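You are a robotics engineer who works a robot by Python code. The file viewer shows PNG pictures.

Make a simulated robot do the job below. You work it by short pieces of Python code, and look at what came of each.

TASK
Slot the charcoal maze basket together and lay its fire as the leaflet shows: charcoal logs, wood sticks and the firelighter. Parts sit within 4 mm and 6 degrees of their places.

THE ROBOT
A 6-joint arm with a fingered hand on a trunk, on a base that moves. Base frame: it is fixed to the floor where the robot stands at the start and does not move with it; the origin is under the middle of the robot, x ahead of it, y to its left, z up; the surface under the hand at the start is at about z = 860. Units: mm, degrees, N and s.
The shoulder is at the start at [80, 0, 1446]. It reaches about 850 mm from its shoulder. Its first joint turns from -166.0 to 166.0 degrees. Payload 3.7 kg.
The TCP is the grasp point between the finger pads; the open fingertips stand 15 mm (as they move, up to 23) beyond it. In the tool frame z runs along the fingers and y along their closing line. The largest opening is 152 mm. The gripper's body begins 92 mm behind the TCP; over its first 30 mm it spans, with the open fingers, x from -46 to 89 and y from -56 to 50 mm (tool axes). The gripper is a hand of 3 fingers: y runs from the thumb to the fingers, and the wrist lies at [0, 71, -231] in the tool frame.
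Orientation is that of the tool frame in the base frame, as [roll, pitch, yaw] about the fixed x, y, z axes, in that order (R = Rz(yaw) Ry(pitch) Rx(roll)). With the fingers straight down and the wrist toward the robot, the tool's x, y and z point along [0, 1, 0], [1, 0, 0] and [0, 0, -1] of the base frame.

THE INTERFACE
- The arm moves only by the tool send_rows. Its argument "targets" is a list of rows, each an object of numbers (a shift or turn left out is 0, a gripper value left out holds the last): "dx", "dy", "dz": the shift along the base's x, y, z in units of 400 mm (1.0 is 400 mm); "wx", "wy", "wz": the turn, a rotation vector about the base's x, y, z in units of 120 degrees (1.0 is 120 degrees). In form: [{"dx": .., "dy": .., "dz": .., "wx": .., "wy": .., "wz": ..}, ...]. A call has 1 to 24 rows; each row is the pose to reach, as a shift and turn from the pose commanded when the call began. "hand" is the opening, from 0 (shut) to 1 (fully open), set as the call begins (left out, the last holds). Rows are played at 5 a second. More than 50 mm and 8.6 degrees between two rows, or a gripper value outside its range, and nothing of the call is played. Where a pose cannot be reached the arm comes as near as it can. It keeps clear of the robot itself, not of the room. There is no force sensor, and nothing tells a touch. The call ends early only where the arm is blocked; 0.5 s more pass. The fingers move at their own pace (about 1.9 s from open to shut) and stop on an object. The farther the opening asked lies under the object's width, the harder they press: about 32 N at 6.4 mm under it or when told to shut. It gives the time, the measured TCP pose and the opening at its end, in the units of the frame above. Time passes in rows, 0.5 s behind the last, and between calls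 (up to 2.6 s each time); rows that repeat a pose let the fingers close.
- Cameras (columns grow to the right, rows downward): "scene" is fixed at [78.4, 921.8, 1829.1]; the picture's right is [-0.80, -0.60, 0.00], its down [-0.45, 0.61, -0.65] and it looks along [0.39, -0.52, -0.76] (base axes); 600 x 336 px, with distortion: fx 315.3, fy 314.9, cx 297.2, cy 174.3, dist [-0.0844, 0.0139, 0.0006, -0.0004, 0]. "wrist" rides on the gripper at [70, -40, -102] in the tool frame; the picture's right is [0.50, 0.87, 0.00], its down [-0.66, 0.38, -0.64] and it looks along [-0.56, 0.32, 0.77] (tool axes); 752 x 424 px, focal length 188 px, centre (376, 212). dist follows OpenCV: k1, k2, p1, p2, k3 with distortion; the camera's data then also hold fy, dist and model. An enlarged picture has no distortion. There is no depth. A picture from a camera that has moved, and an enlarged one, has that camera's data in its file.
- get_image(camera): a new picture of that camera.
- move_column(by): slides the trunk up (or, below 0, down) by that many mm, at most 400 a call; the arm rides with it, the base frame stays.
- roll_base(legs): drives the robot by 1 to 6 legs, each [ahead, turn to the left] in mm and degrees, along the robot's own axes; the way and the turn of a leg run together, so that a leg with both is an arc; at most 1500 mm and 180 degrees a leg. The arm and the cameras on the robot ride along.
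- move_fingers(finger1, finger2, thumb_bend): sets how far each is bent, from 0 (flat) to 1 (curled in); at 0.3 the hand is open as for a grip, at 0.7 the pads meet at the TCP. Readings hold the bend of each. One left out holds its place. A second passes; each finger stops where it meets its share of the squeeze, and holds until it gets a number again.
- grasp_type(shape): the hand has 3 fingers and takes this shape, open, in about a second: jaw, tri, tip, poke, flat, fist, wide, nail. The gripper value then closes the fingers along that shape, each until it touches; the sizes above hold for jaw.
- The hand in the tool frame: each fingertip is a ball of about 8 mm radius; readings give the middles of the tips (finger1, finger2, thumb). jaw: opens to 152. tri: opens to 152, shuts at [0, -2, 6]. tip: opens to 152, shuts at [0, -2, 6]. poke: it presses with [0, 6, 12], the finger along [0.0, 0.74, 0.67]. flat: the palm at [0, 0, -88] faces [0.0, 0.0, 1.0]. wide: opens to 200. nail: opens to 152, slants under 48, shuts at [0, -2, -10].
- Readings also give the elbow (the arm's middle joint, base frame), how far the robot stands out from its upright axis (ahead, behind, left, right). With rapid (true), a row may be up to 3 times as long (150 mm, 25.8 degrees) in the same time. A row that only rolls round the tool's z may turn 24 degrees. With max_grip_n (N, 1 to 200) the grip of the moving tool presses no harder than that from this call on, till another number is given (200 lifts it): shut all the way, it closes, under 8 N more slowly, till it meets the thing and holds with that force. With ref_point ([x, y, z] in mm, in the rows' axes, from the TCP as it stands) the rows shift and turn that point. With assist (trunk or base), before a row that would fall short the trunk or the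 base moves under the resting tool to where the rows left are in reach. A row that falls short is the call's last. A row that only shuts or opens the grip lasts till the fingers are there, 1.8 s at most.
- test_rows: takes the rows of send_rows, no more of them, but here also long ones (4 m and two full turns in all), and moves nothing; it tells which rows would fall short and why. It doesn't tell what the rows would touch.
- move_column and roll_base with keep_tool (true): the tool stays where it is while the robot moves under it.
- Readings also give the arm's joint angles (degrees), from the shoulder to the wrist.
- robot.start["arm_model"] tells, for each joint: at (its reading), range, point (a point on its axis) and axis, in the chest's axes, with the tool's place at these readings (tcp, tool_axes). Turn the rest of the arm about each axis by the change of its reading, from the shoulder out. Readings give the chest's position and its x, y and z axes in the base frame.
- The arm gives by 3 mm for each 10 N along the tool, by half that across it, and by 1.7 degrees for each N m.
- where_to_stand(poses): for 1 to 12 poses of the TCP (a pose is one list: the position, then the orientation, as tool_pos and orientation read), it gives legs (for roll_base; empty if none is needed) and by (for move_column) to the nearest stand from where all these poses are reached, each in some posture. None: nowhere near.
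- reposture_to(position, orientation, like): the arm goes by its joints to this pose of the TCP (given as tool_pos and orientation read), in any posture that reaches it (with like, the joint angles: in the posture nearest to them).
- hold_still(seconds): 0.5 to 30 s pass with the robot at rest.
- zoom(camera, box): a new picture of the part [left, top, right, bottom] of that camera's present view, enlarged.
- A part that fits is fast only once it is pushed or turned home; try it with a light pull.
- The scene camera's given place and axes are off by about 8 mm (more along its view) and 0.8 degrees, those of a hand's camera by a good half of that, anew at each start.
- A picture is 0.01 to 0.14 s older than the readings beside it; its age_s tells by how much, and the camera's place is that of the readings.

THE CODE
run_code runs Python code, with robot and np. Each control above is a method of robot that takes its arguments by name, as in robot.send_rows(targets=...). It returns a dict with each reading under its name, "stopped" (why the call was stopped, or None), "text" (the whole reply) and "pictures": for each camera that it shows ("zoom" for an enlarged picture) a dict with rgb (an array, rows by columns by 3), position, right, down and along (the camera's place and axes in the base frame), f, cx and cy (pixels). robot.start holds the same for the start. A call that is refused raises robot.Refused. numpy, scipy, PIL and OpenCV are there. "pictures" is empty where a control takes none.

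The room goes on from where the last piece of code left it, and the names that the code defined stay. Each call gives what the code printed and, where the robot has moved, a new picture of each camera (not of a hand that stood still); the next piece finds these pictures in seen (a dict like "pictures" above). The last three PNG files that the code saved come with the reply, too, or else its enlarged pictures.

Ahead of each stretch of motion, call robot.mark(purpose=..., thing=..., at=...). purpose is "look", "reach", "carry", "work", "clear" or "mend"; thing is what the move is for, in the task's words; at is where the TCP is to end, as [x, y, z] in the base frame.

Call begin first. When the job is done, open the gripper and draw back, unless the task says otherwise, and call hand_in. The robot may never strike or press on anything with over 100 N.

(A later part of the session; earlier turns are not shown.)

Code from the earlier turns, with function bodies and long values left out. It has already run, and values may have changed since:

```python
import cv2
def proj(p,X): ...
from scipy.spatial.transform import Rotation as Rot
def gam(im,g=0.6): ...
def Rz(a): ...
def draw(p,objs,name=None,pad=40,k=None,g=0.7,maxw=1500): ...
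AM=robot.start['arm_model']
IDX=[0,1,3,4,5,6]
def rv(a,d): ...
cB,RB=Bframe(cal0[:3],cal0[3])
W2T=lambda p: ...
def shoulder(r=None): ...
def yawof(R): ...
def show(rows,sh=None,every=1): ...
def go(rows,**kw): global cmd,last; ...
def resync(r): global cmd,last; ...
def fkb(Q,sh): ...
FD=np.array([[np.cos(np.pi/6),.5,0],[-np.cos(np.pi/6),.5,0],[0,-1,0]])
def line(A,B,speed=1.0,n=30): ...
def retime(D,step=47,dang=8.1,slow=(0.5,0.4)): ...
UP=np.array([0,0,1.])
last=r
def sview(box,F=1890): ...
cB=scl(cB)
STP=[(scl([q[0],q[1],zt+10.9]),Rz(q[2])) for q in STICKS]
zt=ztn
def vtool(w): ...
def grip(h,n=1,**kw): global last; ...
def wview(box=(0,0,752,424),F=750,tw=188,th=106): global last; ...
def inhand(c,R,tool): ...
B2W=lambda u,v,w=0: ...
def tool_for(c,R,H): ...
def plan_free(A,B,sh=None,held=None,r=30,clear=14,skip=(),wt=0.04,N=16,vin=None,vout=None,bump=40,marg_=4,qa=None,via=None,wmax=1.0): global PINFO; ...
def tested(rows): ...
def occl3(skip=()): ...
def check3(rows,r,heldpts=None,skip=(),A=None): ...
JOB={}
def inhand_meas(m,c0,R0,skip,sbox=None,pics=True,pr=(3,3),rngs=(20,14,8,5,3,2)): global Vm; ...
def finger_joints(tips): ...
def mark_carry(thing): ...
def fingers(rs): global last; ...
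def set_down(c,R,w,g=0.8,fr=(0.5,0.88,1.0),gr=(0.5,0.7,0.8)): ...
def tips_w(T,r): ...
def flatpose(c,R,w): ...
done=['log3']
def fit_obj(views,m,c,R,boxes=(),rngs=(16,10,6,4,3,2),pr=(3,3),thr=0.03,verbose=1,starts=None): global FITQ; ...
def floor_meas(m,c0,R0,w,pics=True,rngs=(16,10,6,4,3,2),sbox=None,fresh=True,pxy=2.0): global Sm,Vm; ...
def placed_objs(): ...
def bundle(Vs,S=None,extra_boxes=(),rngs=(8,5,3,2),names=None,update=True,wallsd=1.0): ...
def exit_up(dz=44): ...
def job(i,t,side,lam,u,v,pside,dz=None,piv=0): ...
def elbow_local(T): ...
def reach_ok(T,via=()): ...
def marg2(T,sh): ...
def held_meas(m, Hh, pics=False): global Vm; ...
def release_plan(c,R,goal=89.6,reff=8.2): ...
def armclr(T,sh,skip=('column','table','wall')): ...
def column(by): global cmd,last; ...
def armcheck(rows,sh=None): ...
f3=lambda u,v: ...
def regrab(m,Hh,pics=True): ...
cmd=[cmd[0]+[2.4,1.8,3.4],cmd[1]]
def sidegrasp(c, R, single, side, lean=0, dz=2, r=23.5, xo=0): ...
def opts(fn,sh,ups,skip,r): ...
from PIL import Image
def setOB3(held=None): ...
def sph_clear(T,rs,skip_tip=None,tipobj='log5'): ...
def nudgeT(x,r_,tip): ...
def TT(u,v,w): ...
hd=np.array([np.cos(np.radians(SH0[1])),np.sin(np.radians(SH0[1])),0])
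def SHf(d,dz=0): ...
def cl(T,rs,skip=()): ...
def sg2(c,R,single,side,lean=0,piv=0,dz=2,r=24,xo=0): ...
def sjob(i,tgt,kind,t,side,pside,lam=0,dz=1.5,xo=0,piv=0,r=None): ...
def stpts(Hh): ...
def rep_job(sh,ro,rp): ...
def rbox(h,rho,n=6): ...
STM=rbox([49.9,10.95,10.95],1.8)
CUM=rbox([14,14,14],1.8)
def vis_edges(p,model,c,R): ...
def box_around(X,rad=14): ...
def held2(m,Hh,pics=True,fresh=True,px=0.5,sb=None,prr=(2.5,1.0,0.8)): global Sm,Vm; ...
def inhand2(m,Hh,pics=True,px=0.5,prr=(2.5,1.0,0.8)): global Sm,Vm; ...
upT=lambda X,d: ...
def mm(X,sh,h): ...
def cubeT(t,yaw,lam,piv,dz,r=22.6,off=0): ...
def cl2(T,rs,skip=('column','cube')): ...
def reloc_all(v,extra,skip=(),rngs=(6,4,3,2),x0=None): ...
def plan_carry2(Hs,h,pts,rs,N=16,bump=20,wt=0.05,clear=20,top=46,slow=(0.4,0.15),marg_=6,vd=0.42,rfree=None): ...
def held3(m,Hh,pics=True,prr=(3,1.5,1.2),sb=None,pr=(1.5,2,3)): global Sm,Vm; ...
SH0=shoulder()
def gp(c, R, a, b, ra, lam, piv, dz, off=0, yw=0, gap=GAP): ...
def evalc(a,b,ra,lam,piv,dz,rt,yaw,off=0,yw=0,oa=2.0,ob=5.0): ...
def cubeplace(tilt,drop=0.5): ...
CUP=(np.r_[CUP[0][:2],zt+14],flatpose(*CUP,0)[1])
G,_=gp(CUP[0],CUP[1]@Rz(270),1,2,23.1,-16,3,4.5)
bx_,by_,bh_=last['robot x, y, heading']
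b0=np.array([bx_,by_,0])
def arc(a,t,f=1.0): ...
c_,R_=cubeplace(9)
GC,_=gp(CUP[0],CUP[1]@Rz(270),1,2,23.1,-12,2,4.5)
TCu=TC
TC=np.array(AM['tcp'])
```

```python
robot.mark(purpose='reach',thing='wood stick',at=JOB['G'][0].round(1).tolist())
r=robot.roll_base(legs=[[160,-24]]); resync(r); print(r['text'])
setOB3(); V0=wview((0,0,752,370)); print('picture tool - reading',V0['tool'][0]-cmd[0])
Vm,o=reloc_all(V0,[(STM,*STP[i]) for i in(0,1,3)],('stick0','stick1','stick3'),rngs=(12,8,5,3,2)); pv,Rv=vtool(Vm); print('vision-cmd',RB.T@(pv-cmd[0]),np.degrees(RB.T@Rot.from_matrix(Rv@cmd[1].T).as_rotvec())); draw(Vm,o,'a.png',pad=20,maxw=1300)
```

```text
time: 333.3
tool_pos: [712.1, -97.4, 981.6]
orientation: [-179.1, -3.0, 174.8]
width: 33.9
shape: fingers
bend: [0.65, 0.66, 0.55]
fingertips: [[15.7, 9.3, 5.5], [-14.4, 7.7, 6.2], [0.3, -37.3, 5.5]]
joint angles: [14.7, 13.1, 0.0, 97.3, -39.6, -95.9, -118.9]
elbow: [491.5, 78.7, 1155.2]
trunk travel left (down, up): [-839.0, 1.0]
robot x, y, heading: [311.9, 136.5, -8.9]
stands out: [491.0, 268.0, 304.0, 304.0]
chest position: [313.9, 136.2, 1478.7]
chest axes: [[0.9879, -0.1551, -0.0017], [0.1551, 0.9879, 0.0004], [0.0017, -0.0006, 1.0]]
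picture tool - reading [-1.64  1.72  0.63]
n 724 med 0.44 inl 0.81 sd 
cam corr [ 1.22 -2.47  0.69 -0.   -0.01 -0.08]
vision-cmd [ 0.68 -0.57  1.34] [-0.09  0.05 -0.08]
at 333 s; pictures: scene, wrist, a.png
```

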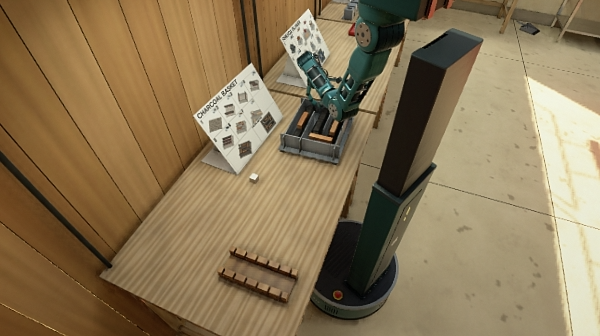

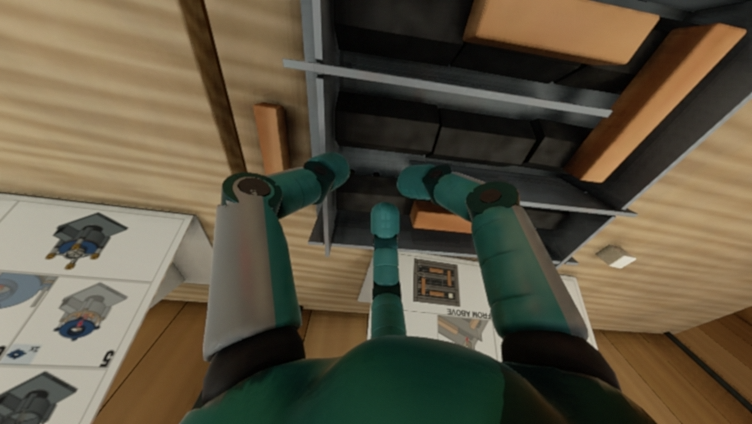

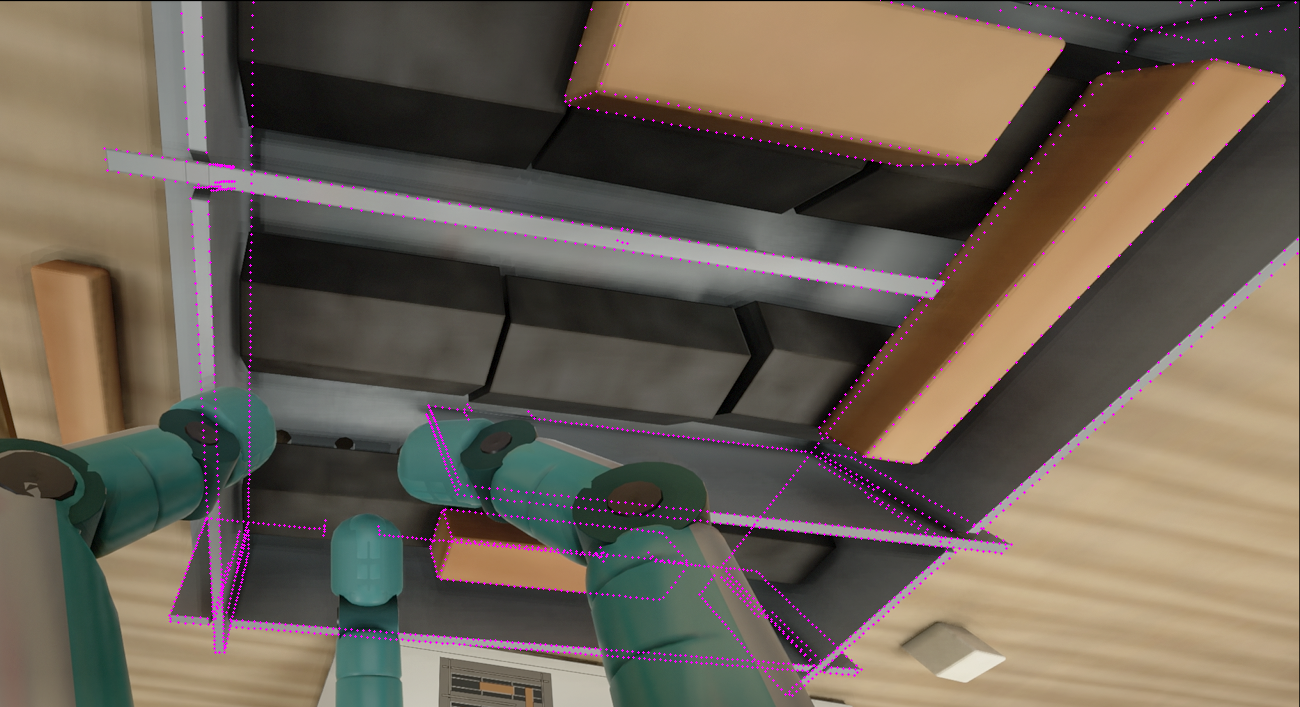

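```python
z=robot.zoom(camera='wrist',box=[380,250,500,318]); Image.fromarray(z['pictures']['zoom']['rgb'][::-1,::-1]).save('c.png')
c,R=fit_obj([Vm],STM,*flatpose(*STP[2],zt+10.95-cB[2]),boxes=occl3(('stick2',)),rngs=(12,8,5,3,2),pr=([2,2,0.2],[0.2,0.2,1.5])); print('stick2',RB.T@(c-cB),RB.T@(c-STP[2][0])); draw(Vm,[(STM,c,R)],'a.png',pad=150,maxw=800)
STP[2]=flatpose(*STP[2],zt+10.95-cB[2])
sjob(2,'right','side',2,-1,-1,1.5,1.2,0); setOB3(); rep_job(shoulder(),31,27)
D=plan_free(tuple(cmd),upT(JOB['G'],34),r=33,clear=18,vin=-UP,N=12,bump=10,wt=0.05,marg_=6)
rows=retime(D,slow=(0.6,0.4),dang=8.55,step=49.5); print(len(rows)); check3(rows,31); check3(rows[:3],[16,16,37]); show(rows); tested(rows); armcheck(rows)
print([cl2(upT(JOB['G'],h),31,('column','stick2'))[0] for h in(34,25,15,8,0)])
```

```text
obj corr [-0.07 -0.26 -0.04 -0.09 -0.03 -0.46] score 73 n 94 inl 0.90
stick2 [210.02  50.64  -9.52] [ 0.25 -0.08 -0.14]
stick2 right pick psi 105 c 3.3 table [(18, -125), (33, -133)] | place psi 107 c -0.9 E2 [(40, -132), (33, -137)]
free: {'len': 192.2, 'rot': 20.2, 'tilt': 3.1, 'clear': 6.2, 'ends': 6.2, 'mid': 16.5, 'jm': 19.3}
5
clear: 22E2 28E2 28E2 24L1 8L1
clear: 21E2 28E2 33E2
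0 [ 728. -128.  993.] T [ 262. -312.] yaw 88 tilt 3 (array([  18.,   17.,   94.,  -37.,  -92., -124.]), 23)
1 [ 748. -170.  995.] T [ 270. -358.] yaw 93 tilt 2 (array([  22.,   22.,   86.,  -34.,  -84., -129.]), 31)
2 [ 765. -204.  972.] T [ 278. -395.] yaw 99 tilt 2 (array([  26.,   26.,   75.,  -31.,  -73., -132.]), 40)
3 [ 769. -207.  935.] T [ 281. -399.] yaw 103 tilt 2 (array([  27.,   26.,   67.,  -30.,  -63., -132.]), 40)
4 [ 767. -201.  912.] T [ 281. -392.] yaw 105 tilt 1 (array([  26.,   25.,   64.,  -30.,  -58., -131.]), 41)
arm clear 135 fat
[(8.0, 'L1', 1, 17), (7.6, 'L1', 1, 17), (7.6, 'L1', 1, 17), (7.6, 'L1', 1, 17), (3.3, 'table', 0, 1)]
at 333 s; pictures: scene, wrist, c.png, a.png
```

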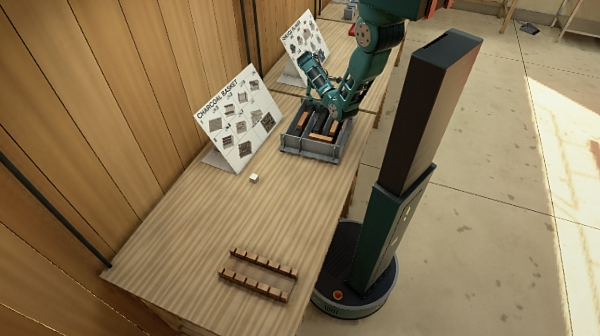

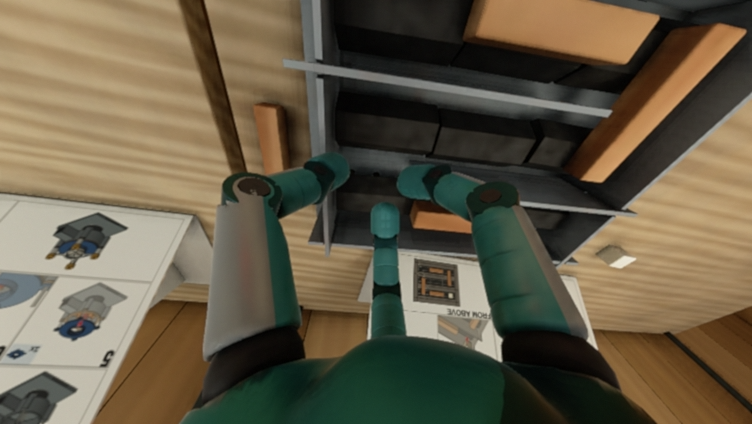

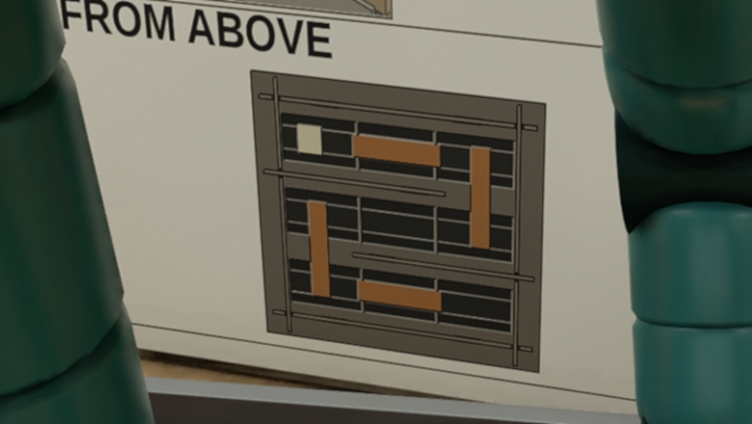

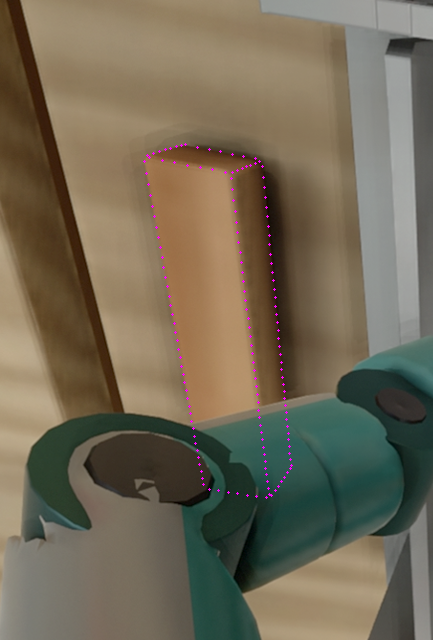

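```python
rows=retime(D,slow=(0.5,0.22),dang=8.55,step=44); print(len(rows)); check3(rows,31); tested(rows)
go(rows,hand=(2*31-16)/152)
V0=wview((0,0,752,370)); pt,Rt=V0['tool']
c,R=fit_obj([V0],STM,*STP[2],boxes=occl3(('stick2',)),rngs=(12,8,5,3,2),pr=([3,3,1.5],[0.3,0.3,1.5])); Hh=inhand(c,R,(pt,Rt))
print('via reading',RB.T@(c-STP[2][0]),'via cmd',RB.T@(cmd[0]+cmd[1]@Hh[0]-STP[2][0]),np.degrees(Rot.from_matrix(cmd[1]@Hh[1]@STP[2][1].T).as_rotvec())); draw(V0,[(STM,c,R)],'a.png',pad=200,maxw=900)
```

```text
7
clear: 22E2 28E2 29E2 33E2 26L1 15L1 8L1
t 335.0 pos [ 763.8 -200.6  911. ] err [-3.41  0.08 -1.1 ] rot [-0.1  -0.03  0.05] w 45.1 stop None
  r [30.99 31.58 30.6 ] z [5.8 5.7 6.4] q [  26.   24.   64.  -30.  -58. -131.]
obj corr [-1.7   0.58  0.36  0.22 -0.04 -0.48] score 89 n 112 inl 0.94
via reading [-0.66 -1.67  0.36] via cmd [-0.17  4.35  0.54] [ 0.43 -0.13 -0.49]
at 335 s; pictures: scene, wrist, a.png
```

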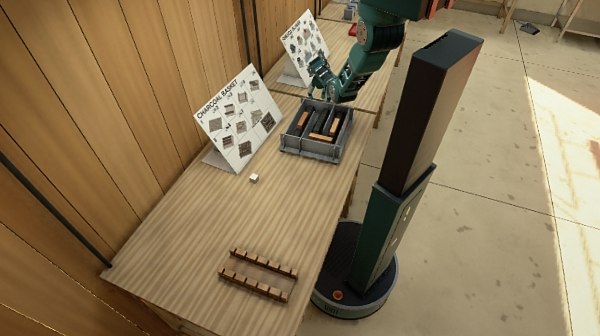

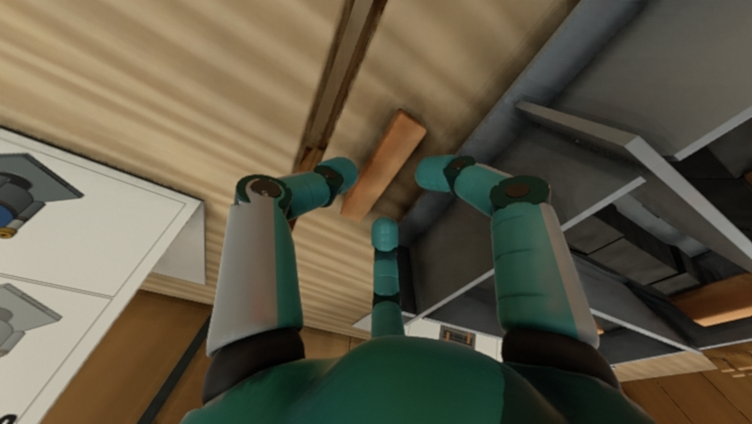

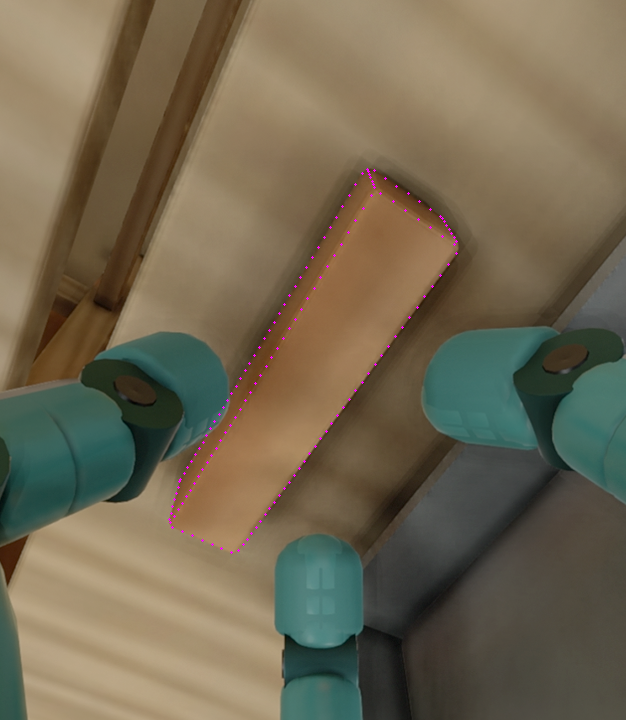

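```python
cmd[0]=cmd[0]+RB@np.array([0.15,-3.9,-0.5])
T=(JOB['G'][0]-RB[:,0]*1.0,Rz(-0.4)@JOB['G'][1]); A=(np.r_[T[0][:2],cmd[0][2]-8],T[1])
rows=retime(line(cmd,A,0.38,n=4)+line(A,T,0.38),slow=(0.3,0.08)); print(len(rows)); tested(rows); go(rows)
H=inhand_meas(STM,*STP[2],('stick2',),pr=([3,3,1.5],[0.3,0.3,1.5]),rngs=(12,8,5,3,2))
print('tips in stick frame',(np.array(last['fingertips'])-H[0])@H[1])
```

```text
4
t 336.1 pos [ 770.5 -199.   880.7] err [3.59 0.72 2.6 ] rot [-0.19 -0.05 -0.05] w 45.1 stop None
  r [30.99 31.58 30.6 ] z [5.8 5.7 6.4] q [  26.   27.   54.  -34.  -52. -124.]
obj corr [ 0.31  0.55  1.19  0.09 -0.16 -0.4 ] score 98 n 133 inl 0.93
in hand - plan [ 3.13 -0.99  2.79] (object axes [-3.13 -1.06 -2.76] ) rot [ 0.34 -0.24  0.02]
tips in stick frame [[-23.44  22.99   3.55]
 [ 30.16  23.47   3.41]
 [  3.44 -23.52   4.33]]
at 336 s; pictures: scene, wrist, a.png
```

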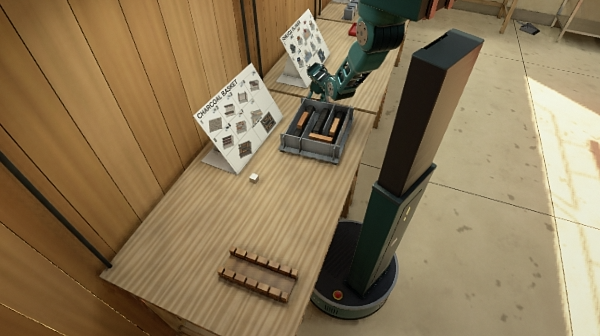

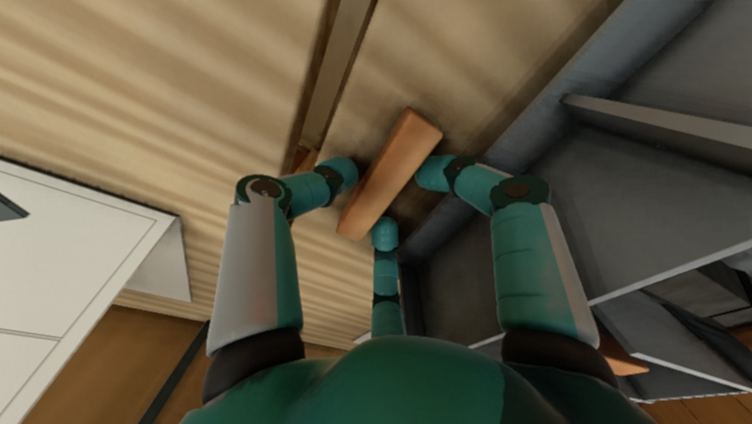

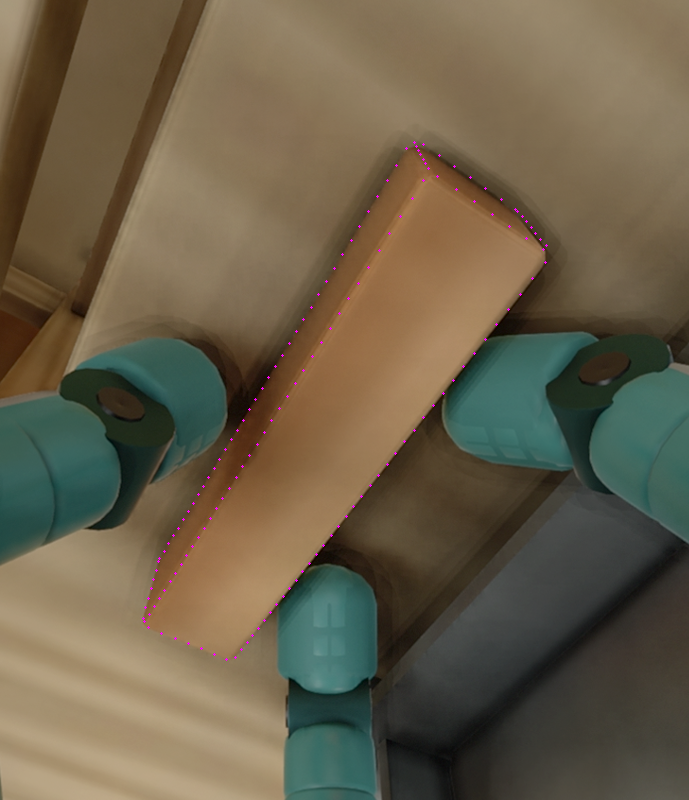

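```python
cmd[0]=cmd[0]+RB@np.array([0,2.3,1.5])
go([(cmd[0]+[0,0,-2.5],cmd[1])])
grip(0.0,max_grip_n=14)
rn=(np.array(last['fingertips'])*FD).sum(1)
H=inhand2(STM,(H[0]+[0,0,-2.5],H[1]),pics=False,prr=(1.0,0.5,1.5))
assert 16<rn.mean()<28
mark_carry('wood stick'); rows=retime(line(cmd,(cmd[0]+[0,0,30]+RB[:,0]*2,cmd[1]),0.3),slow=(0.2,0.3)); tested(rows); go(rows)
H=inhand2(STM,H,prr=(5,1.5,1.2),pics=False); draw(Vm,[(STM,Vm['tool'][0]+Vm['tool'][1]@H[0],Vm['tool'][1]@H[1])],'a.png',pad=120,maxw=900)
```

```text
t 336.6 pos [ 769.4 -196.3  879.5] err [0.29 2.74 2.4 ] rot [-0.19 -0.05 -0.05] w 45.1 stop None
  r [30.99 31.58 30.6 ] z [5.8 5.7 6.4] q [  26.   27.   53.  -34.  -51. -124.]
t 337.9 pos [ 769.4 -196.6  879.3] err [0.29 2.44 2.2 ] rot [-0.19 -0.05 -0.05] w 27.5 stop None
  r [19.24 18.06 24.4 ] z [5.  6.7 6.9] q [  26.   27.   53.  -34.  -51. -124.]
obj corr [ 0.68 -0.74 -0.14  0.94  0.12 -1.38] score 73 n 96 inl 0.94
moved in the grip [ 0.68 -0.74 -0.14] rot [ 1.29 -0.12 -1.36]
tips in object frame [[-14.6, 17.0, 0.8], [17.7, 17.2, 0.8], [2.9, -16.6, 2.5]]
t 339.0 pos [ 770.3 -200.   909.3] err [0.6  0.95 2.2 ] rot [-0.17 -0.15 -0.06] w 26.9 stop None
  r [14.53 13.59 25.8 ] z [3.2 3.6 7.3] q [  26.   25.   62.  -31.  -57. -129.]
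obj corr [-0.14 -2.25  0.05  0.55 -0.23  0.86] score 72 n 91 inl 0.95
moved in the grip [-0.14 -2.25  0.05] rot [ 1.83 -0.37 -0.5 ]
tips in object frame [[-10.1, 17.2, 0.8], [14.3, 16.9, 0.6], [2.8, -15.7, 2.6]]
at 339 s; pictures: scene, wrist, z.png, a.png
```

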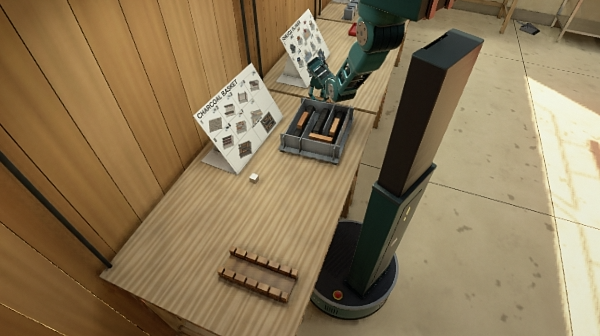

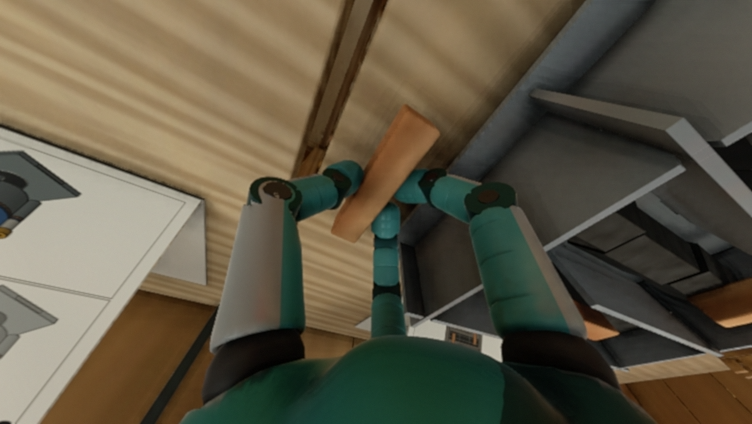

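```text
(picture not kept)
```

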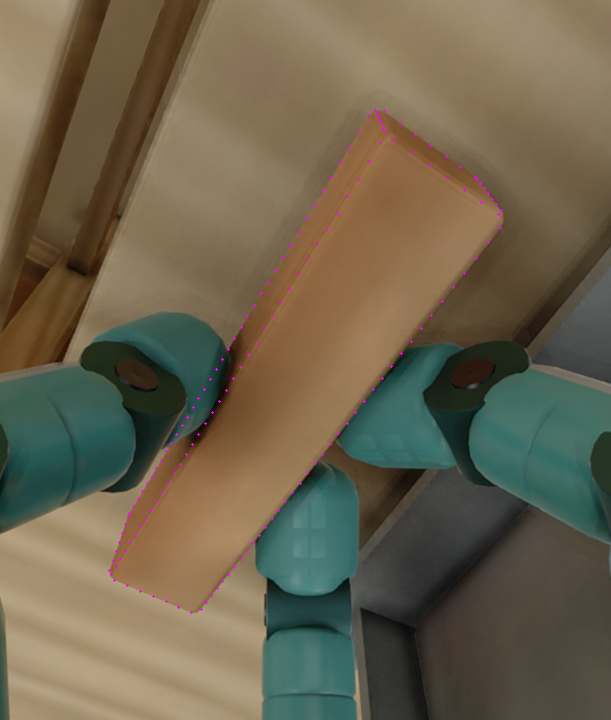

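```python
JOB['w']=51.0; rsH=np.array([13.5,13,26.5]); Rp0=JOB['Rp'].copy(); setOB3('stick2')
for tl in(0,2,4):
    T=tool_for(B2W(JOB['u'],JOB['v'],51),rv(RB[:,1],-tl)@Rp0,H); print(tl,tips_w(T,rsH).round(1).tolist(),cl2(T,rsH,('column',))[:3],cl2(T,[22,22,29.5],('column',))[:4])
JOB['Rp']=rv(RB[:,1],-2.0)@Rp0; JOB['u']=94.5
rows=plan_carry2(H,14,stpts(H),rsH,N=12,slow=(0.4,0.15)); show(rows); tested(rows); armcheck(rows); print([round(marg2(x,shoulder())[0]) for x in rows])
```

```text
0 [[78.6, 27.8, 51.8], [78.7, 50.8, 51.7], [111.7, 39.8, 53.7]] [(4.4, 'E2', 2, 16), (4.4, 'log7', 1, 1), (7.7, 'log0', 0, 2)] [(2.2, 'E2', 2, 16), (3.0, 'log7', 1, 1), (3.3, 'log0', 0, 1), (4.6, 'stick1', 1, 16)]
2 [[78.6, 27.8, 51.2], [78.7, 50.8, 51.1], [111.6, 39.8, 54.2]] [(4.1, 'log7', 1, 1), (5.4, 'E2', 2, 16), (7.4, 'log0', 0, 2)] [(2.2, 'log7', 1, 1), (2.5, 'log0', 0, 1), (3.3, 'E2', 2, 16), (3.9, 'stick1', 1, 16)]
4 [[78.6, 27.8, 50.6], [78.7, 50.8, 50.5], [111.5, 39.8, 54.8]] [(3.8, 'log7', 1, 1), (6.6, 'E2', 2, 16), (6.8, 'log0', 0, 3)] [(1.4, 'log7', 1, 1), (1.7, 'log0', 0, 1), (3.3, 'stick1', 1, 16), (4.6, 'E2', 2, 16)]
free: {'len': 200.6, 'rot': 5.2, 'tilt': 5.3, 'clear': 10.0, 'ends': 10.0, 'mid': 19.3, 'jm': 32.5}
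8 rows
clear: 22L1 30L1 32h:L1 28h:E2 28h:E2 21D1 14D1 12E2
0 [ 771. -205.  931.] T [ 283. -397.] yaw 105 tilt 2 (array([  26.,   25.,   67.,  -30.,  -61., -133.]), 39)
1 [ 769. -200.  970.] T [ 282. -392.] yaw 106 tilt 3 (array([  25.,   23.,   78.,  -28.,  -69., -138.]), 34)
2 [ 755. -167.  996.] T [ 278. -357.] yaw 106 tilt 4 (array([  22.,   19.,   91.,  -29.,  -77., -139.]), 33)
3 [ 737. -125.  997.] T [ 272. -312.] yaw 107 tilt 4 (array([  18.,   12.,  101.,  -31.,  -81., -138.]), 34)
4 [723. -95. 993.] T [ 266. -279.] yaw 107 tilt 5 (array([  14.,    8.,  106.,  -33.,  -82., -136.]), 33)
5 [721. -90. 975.] T [ 265. -273.] yaw 108 tilt 5 (array([  14.,    6.,  104.,  -34.,  -79., -133.]), 36)
6 [721. -90. 961.] T [ 265. -273.] yaw 108 tilt 5 (array([  14.,    5.,  102.,  -34.,  -77., -132.]), 38)
7 [721. -90. 952.] T [ 265. -273.] yaw 108 tilt 5 (array([  14.,    5.,  100.,  -34.,  -75., -131.]), 40)
arm clear 129 fat
[32, 34, 33, 34, 33, 36, 38, 38]
at 339 s; pictures: scene, wrist
```

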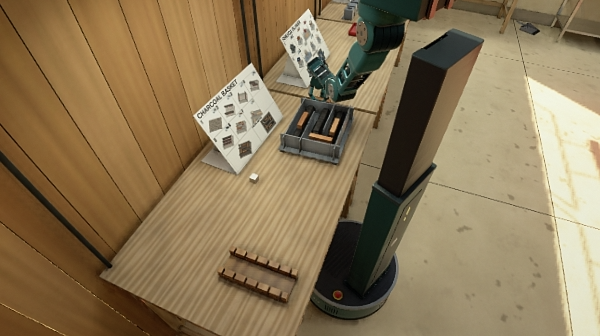

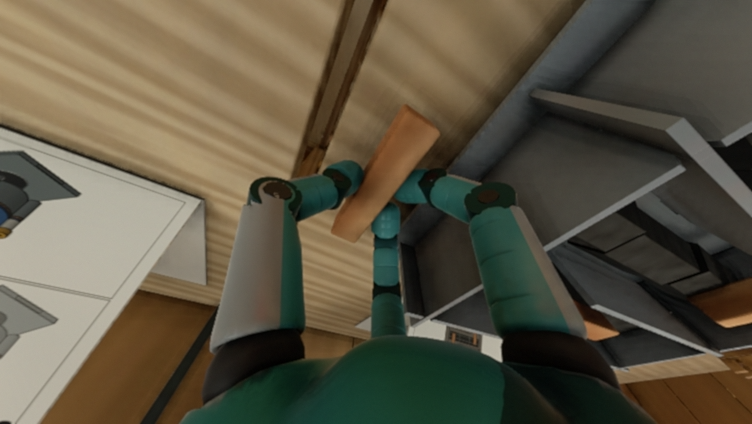

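```python
JOB['Rp']=rv(RB[:,1],-0.5)@Rp0; JOB['u']=94.8
rows=plan_carry2(H,14,stpts(H),rsH,N=12,slow=(0.4,0.15)); tested(rows)
mark_carry('wood stick'); go(rows)
c,R,H=held3(STM,H)
```

```text
free: {'len': 200.1, 'rot': 4.2, 'tilt': 3.8, 'clear': 10.0, 'ends': 10.0, 'mid': 19.2, 'jm': 32.0}
8 rows
clear: 22L1 30L1 32h:L1 28h:E2 28h:E2 21D1 14E2 11E2
t 341.1 pos [718.8 -88.9 953.1] err [-2.07  1.34  0.49] rot [ 0.05 -0.49 -0.1 ] w 27.8 stop None
  r [14.53 13.76 25.8 ] z [3.2 4.4 7.3] q [  14.    5.  100.  -33.  -76. -132.]
n 331 med 0.34 inl 0.81 sd 
cam corr [ 0.4  -1.53  1.8   0.09 -0.17 -0.15]
obj corr [-0.    0.13  0.47 -0.34  0.99 -0.17] score 91 n 121 inl 0.94
moved in the grip [-0.    0.13  0.47] vision-cmd [-2.6  -2.19  0.78]
object uvw [92.07 34.84 66.23] rot [-0.64 -0.33 -0.21]
tips [[74.7, 24.8, 69.1], [75.1, 49.3, 67.9], [108.0, 37.7, 67.2]]
at 341 s; pictures: scene, wrist, a.png, b.png
```

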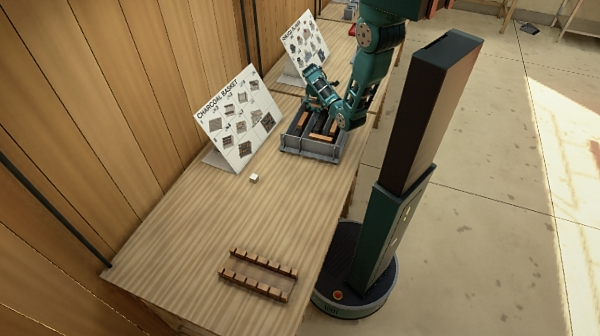

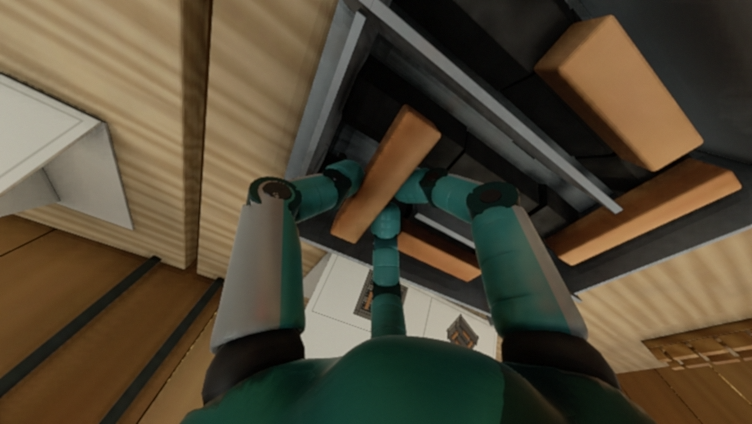

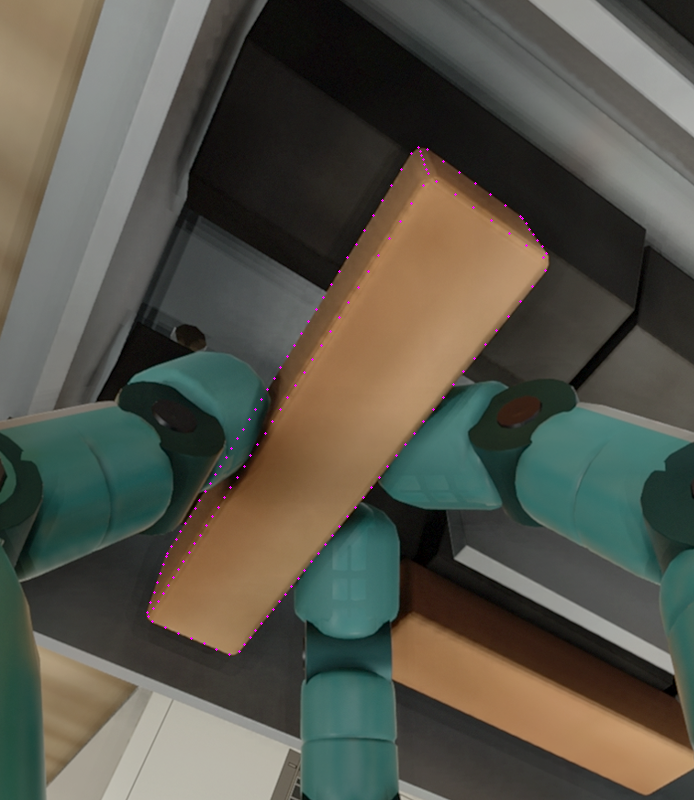

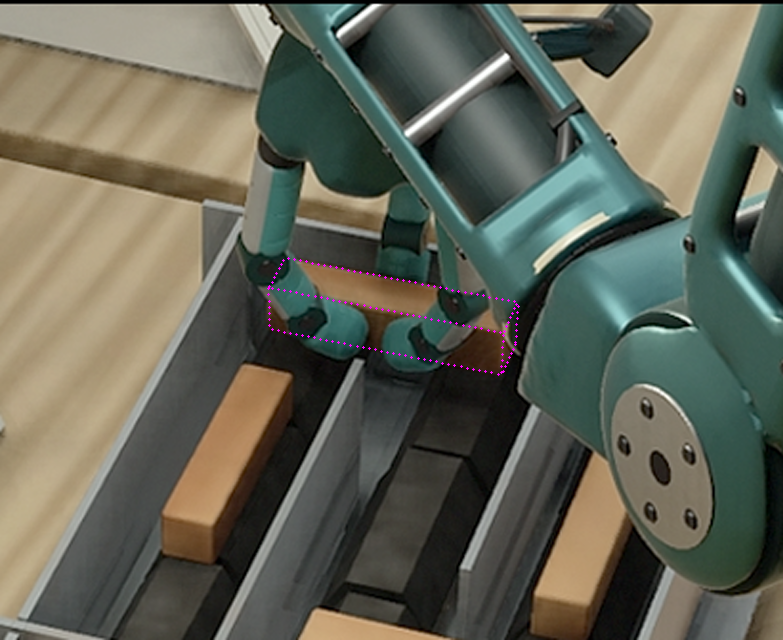

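```python
JOB['u']=95.2; JOB['Rp']=Rp0
set_down(c,R,51.6,g=0.72,gr=(0.7,0.3,0.8))
c,R,H=held3(STM,H,pics=False)
```

```text
move [  2.27   1.49 -14.56] [0.45 0.25 0.17]
t 342.2 pos [721.7 -89.5 939.6] err [-1.26  2.45  1.56] rot [-0.06 -0.26 -0.26] w 27.8 stop None
  r [14.53 13.76 25.  ] z [3.2 4.4 6. ] q [  15.    6.   97.  -32.  -73. -130.]
n 316 med 0.33 inl 0.8 sd 
cam corr [-0.78 -0.47 -0.6   0.18 -0.06  0.05]
obj corr [-0.02 -0.01  0.06  0.03  0.03 -0.01] score 88 n 129 inl 0.91
moved in the grip [-0.02 -0.01  0.06] vision-cmd [-1.63 -1.38  0.81]
object uvw [95.29 37.17 51.69] rot [-0.28 -0.52 -0.23]
tips [[77.9, 27.2, 54.5], [78.3, 51.6, 53.5], [110.3, 40.0, 53.8]]
at 342 s; pictures: scene, wrist, z.png
```

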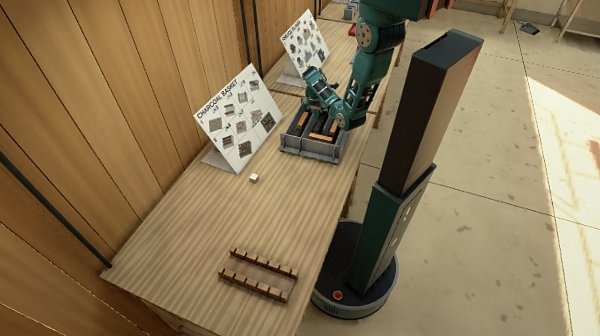

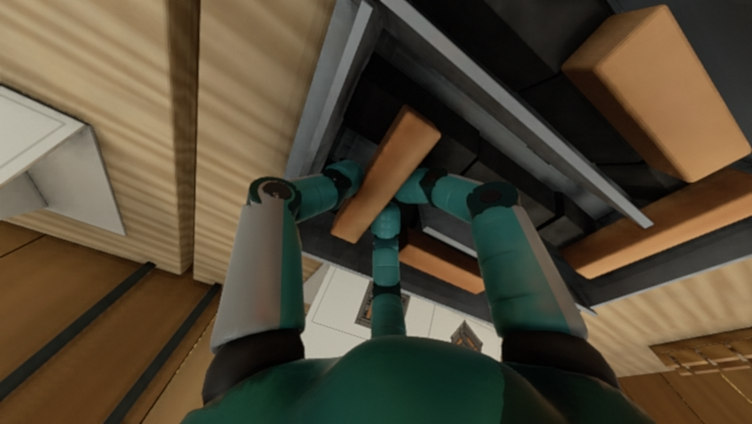

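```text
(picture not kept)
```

```python
robot.mark(purpose='clear',thing='wood stick',at=(cmd[0]+[0,0,46]).tolist())
fingers([21,20.5,28.5])
JOB['u']=95.3
c,R=floor_meas(STM,c,R,50.95,sbox=box_around(c,20),rngs=(8,5,3,2))
pv,Rv=vtool(Vm); tp=pv+np.array(last['fingertips'])@Rv.T; print(((tp-cB)@RB).round(1).tolist())
```

```text
t 343.4 pos [721.7 -89.4 939.7] err [-1.26  2.55  1.66] rot [ 0.06 -0.33 -0.26] w 29.7 stop None
  r [21.8  22.02 29.7 ] z [5.6 6.  7.7] q [  15.    6.   97.  -32.  -73. -130.]
  bend [0.63, 0.63, 0.59]
n 317 med 0.36 inl 0.79 sd 
cam corr [-0.78 -0.51 -0.68  0.19 -0.06  0.04]
vision-cmd [-1.67 -1.35  0.92]
obj corr [ 0.34 -0.49  0.18  0.01 -0.01 -0.43] score 118 n 170 inl 0.94
object uvw [95.78 37.51 51.13] rot [ 0.01 -0.01 -0.67]
[[74.8, 20.7, 52.0], [73.9, 58.6, 51.8], [115.1, 40.2, 52.5]]
at 343 s; pictures: scene, wrist, a.png, b.png
```

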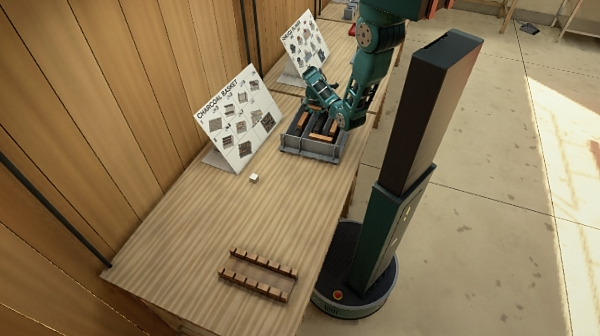

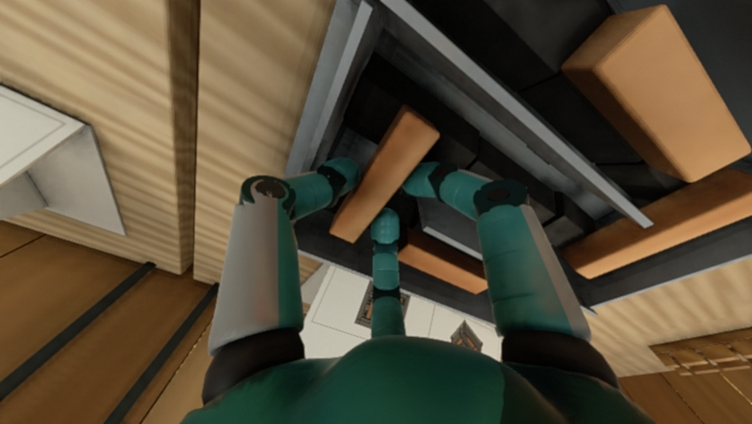

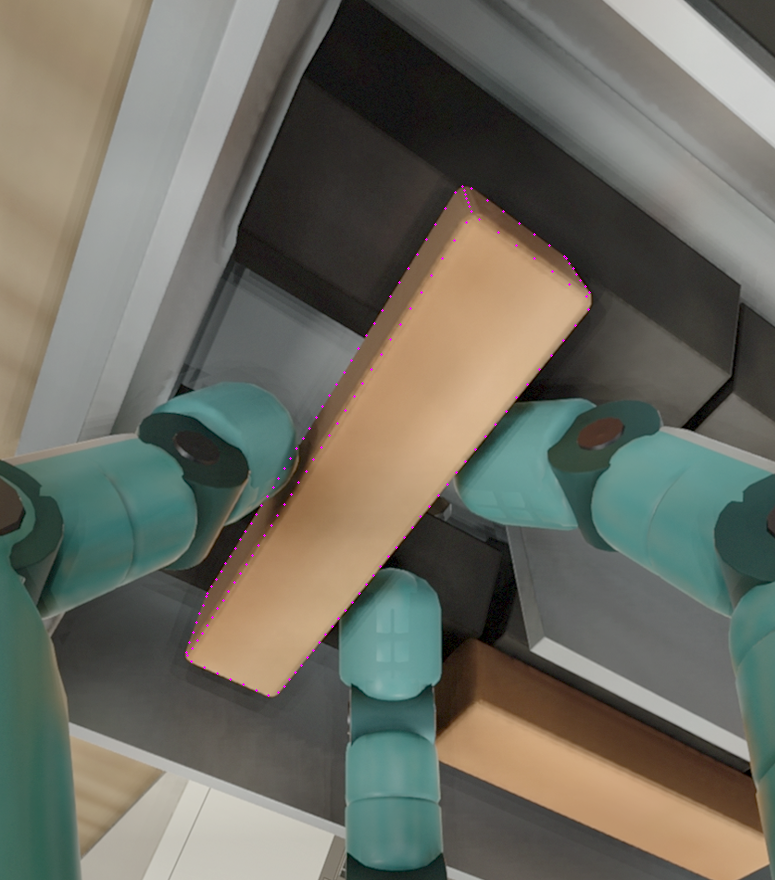

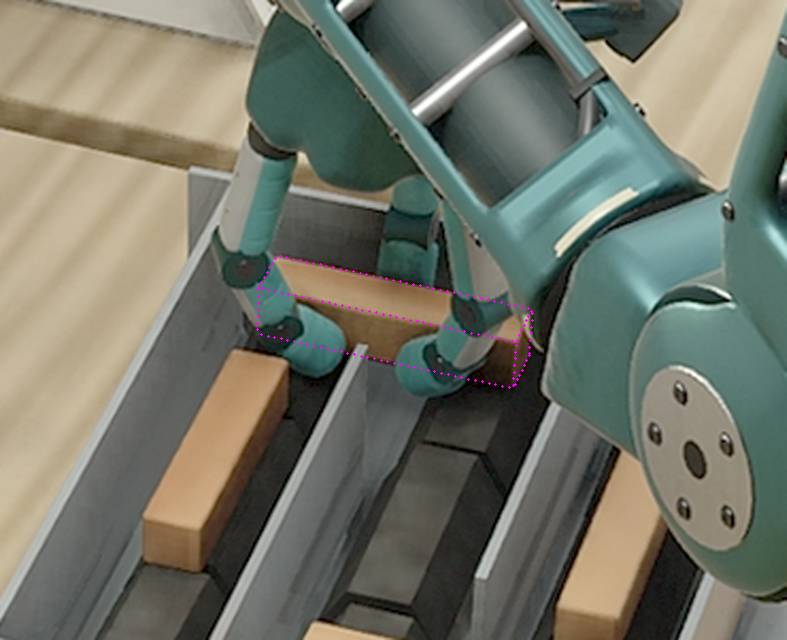

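```python
STP[2]=flatpose(c,R,50.95); done.append('stick2'); setOB3()
rows=[(cmd[0]+RB@np.array(d),cmd[1]) for d in([1.0,0,4],[1.3,0,20],[1.0,0,46])]; tested(rows); go(rows)
V0=wview((0,0,752,370)); Vm,o=reloc_all(V0,[(STM,*STP[i]) for i in(0,1,3)],('stick0','stick1','stick3'),rngs=(8,5,3,2)); print('vision-cmd',RB.T@(vtool(Vm)[0]-cmd[0]))
Sm=sview([275,95,350,170]); names=list(placed_objs()); out=bundle([Vm],Sm,names=names,wallsd=1.0,update=False); draw(Vm,out[1][6:],'a.png',pad=30,maxw=1200,g=0.55)
Sc=sview(box_around(CUP[0],10)); c,R=fit_obj([Sc],CUM,*CUP,boxes=occl3(('cube',)),rngs=(12,8,5,3,2),pr=([3,3,0.1],[0.1,0.1,3])); print('cube',c,np.degrees(np.arctan2(R[1,0],R[0,0])),c-CUP[0]); draw(Sc,[(CUM,c,R)],'b.png',pad=80,maxw=600)
```

```text
t 344.5 pos [720.9 -90.3 984.4] err [-2.36  2.63  0.36] rot [ 0.09 -0.42 -0.16] w 29.3 stop None
  r [21.8  22.02 29.7 ] z [5.6 6.  7.7] q [  15.    7.  105.  -31.  -81. -135.]
n 785 med 0.33 inl 0.85 sd 
cam corr [-0.22 -0.74  0.49  0.05 -0.14  0.01]
vision-cmd [-2.46 -1.5   0.5 ]
holes [0]
n 2057 med 0.19 inl 0.9 sd 
cam [ 0.1  -0.72  0.37  0.05 -0.07  0.02]
walls {'L1': [-0.1, 0.1, -0.2, -0.1], 'L2': [0.0, -0.1, 0.1, 0.0], 'E1': [-0.2, -0.1, 0.1, 0.1], 'E2': [-0.2, -0.0, 0.2, -0.0], 'D1': [0.0, 0.1, -0.0, 0.0], 'D2': [0.4, -0.1, 0.1, 0.0]}
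  log3 [ 91.2 -72.8  20. ] yaw 0.8
  log1 [-88.1 -74.1  20. ] yaw 0.5
  log2 [  2.2 -73.4  20. ] yaw -0.5
  log0 [90.3 -0.2 20. ] yaw 0.4
  log6 [-91.1  73.4  20. ] yaw -1.1
  log7 [90.1 74.6 20. ] yaw 0.8
  log8 [ 0.2 71.8 20. ] yaw -1.3
  log4 [-90.9  -0.8  20. ] yaw -1.8
  log5 [ 1.4  1.3 20. ] yaw 0.2
  stick0 [  0.1 -74.5  51. ] yaw 0.0
  stick1 [-0.4 74.5 51. ] yaw -0.4
  stick3 [-95.2 -37.3  51. ] yaw 89.3
  stick2 [95.7 37.6 51. ] yaw 89.4
obj corr [ 0.19  0.16  0.    0.   -0.   -0.67] score 57 n 81 inl 0.93
cube [712.27 363.53 874.2 ] 7.616391281426449 [0.17 0.18 0.  ]
at 344 s; pictures: scene, wrist, a.png, b.png
```

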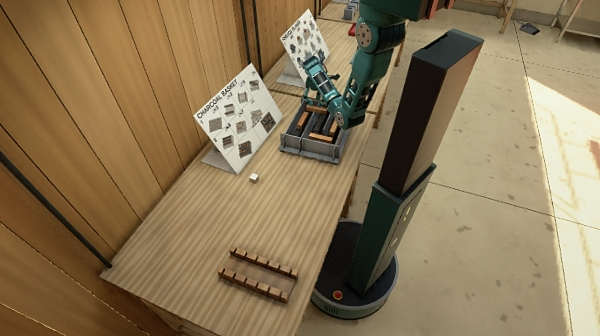

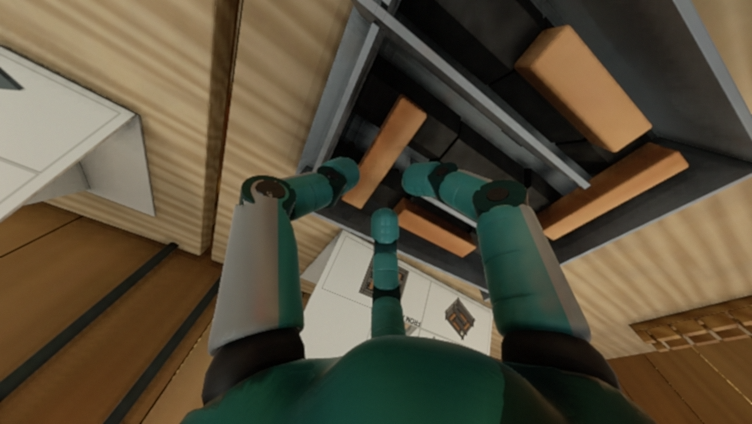

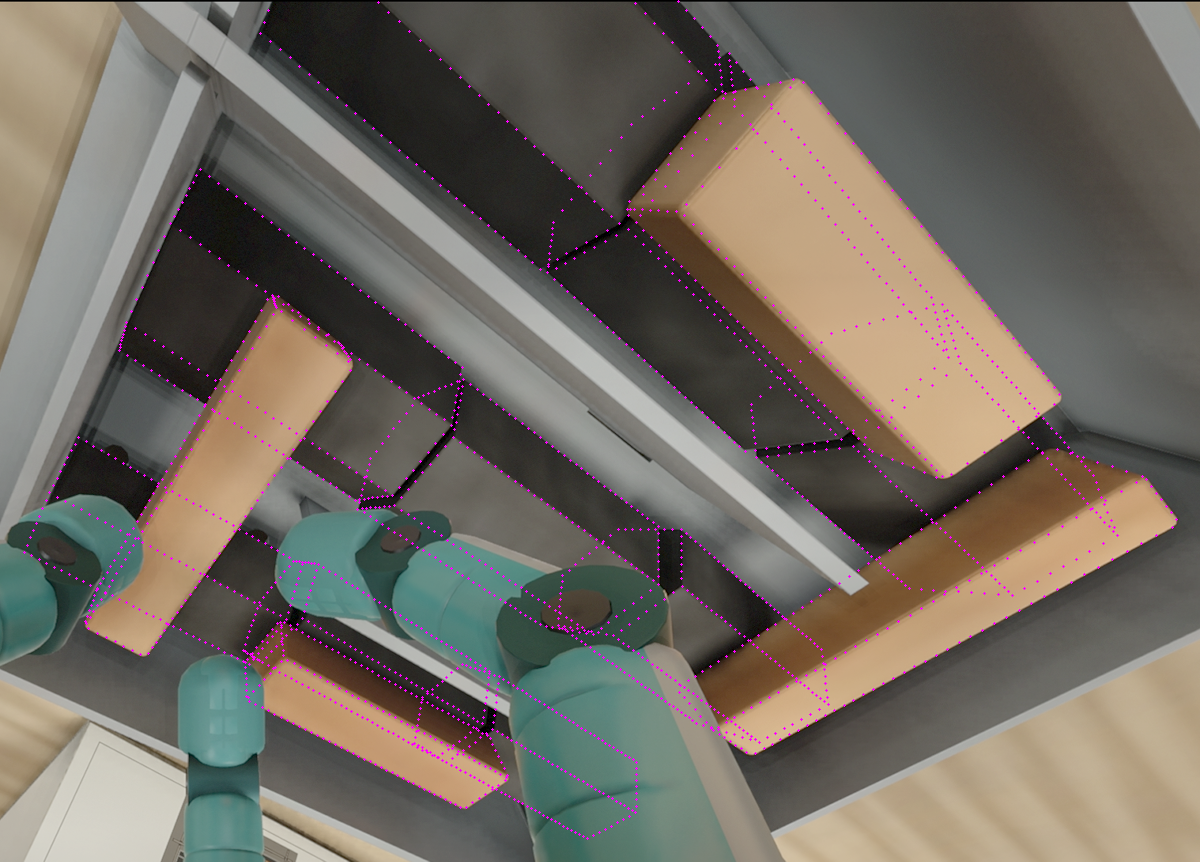

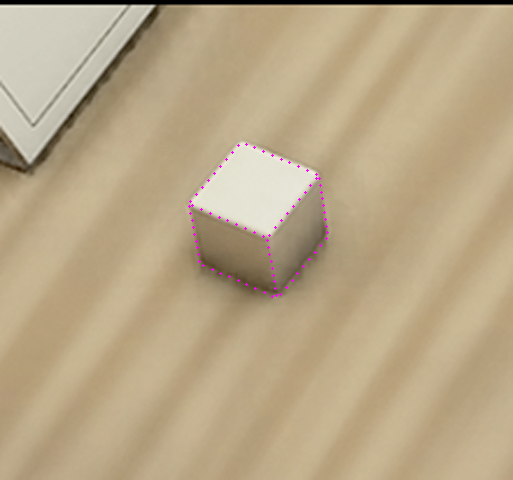

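```python
for n,(m,c,R) in zip(names,out[1][6:]):
    if n.startswith('stick'): STP[int(n[5:])]=(c,R)
CUP=(np.array([712.27,363.53,zt+14]),Rz(7.8)); cmd[0]=cmd[0]+RB@np.array([-2.2,-1.6,0.6]); setOB3()
pv,Rv=vtool(Vm); FJ=finger_joints(np.array(last['fingertips'])); print(FJ.round(1))
def overlay(V,name,pad=90,k=None):
    P=pv+FJ.reshape(-1,3)@Rv.T; q=proj(V,P); sel=q.reshape(3,4,2)[:,:3].reshape(-1,2); Hh_,Ww=V['rgb'].shape[:2]; l,t=np.clip(sel.min(0)-pad,0,None).astype(int); r,b=np.clip(sel.max(0)+pad,0,[Ww,Hh_]).astype(int); k=min(4,1200/(r-l),900/(b-t))
    im=cv2.resize(gam(V['rgb'][t:b,l:r],0.7),None,fx=k,fy=k,interpolation=cv2.INTER_CUBIC)
    for kk in range(3):
        ax=Rv@np.cross(FD[kk],[0,0,1]); rad=Rv@FD[kk]; zz=Rv[:,2]
        for j,(rr_,hw) in ((1,(8,10)),(2,(10,11))):
            C=pv+Rv@FJ[kk,j]; an=np.linspace(0,2*np.pi,30)[:,None]
            for s in(1,-1):
                for p_ in (proj(V,C+ax*s*hw+rr_*(np.cos(an)*rad+np.sin(an)*zz))-[l,t]+.5)*k-.5: cv2.circle(im,(int(p_[0]),int(p_[1])),1,(255,0,255) if (ax*s)@(V['position']-C)>0 else (255,255,0),-1)
        C=pv+Rv@FJ[kk,0]; d=C-V['position']; d/=np.linalg.norm(d); e1=np.cross(d,[0,0,1]); e1/=np.linalg.norm(e1); e2=np.cross(d,e1)
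        for p_ in (proj(V,C+8*(np.cos(an)*e1+np.sin(an)*e2))-[l,t]+.5)*k-.5: cv2.circle(im,(int(p_[0]),int(p_[1])),1,(255,0,0),-1)
    Image.fromarray(im).save(name)
Sf=sview(box_around(pv+[0,0,10],17)); overlay(Sf,'b.png',60); overlay(Vm,'a.png',80)
```

```text
[[[ 19.   10.7   5.6]
  [ 32.   18.5  -8.6]
  [ 43.8  25.3 -38.7]
  [ 33.3  19.2 -92.4]]

 [[-18.9  11.3   6. ]
  [-32.2  18.6  -8.7]
  [-43.9  25.4 -38.8]
  [-33.3  19.2 -92.4]]

 [[ -0.2 -29.7   7.7]
  [  0.  -38.9 -15.3]
  [  0.  -57.3 -42.6]
  [  0.  -38.5 -92.4]]]
at 344 s; pictures: b.png, a.png
```

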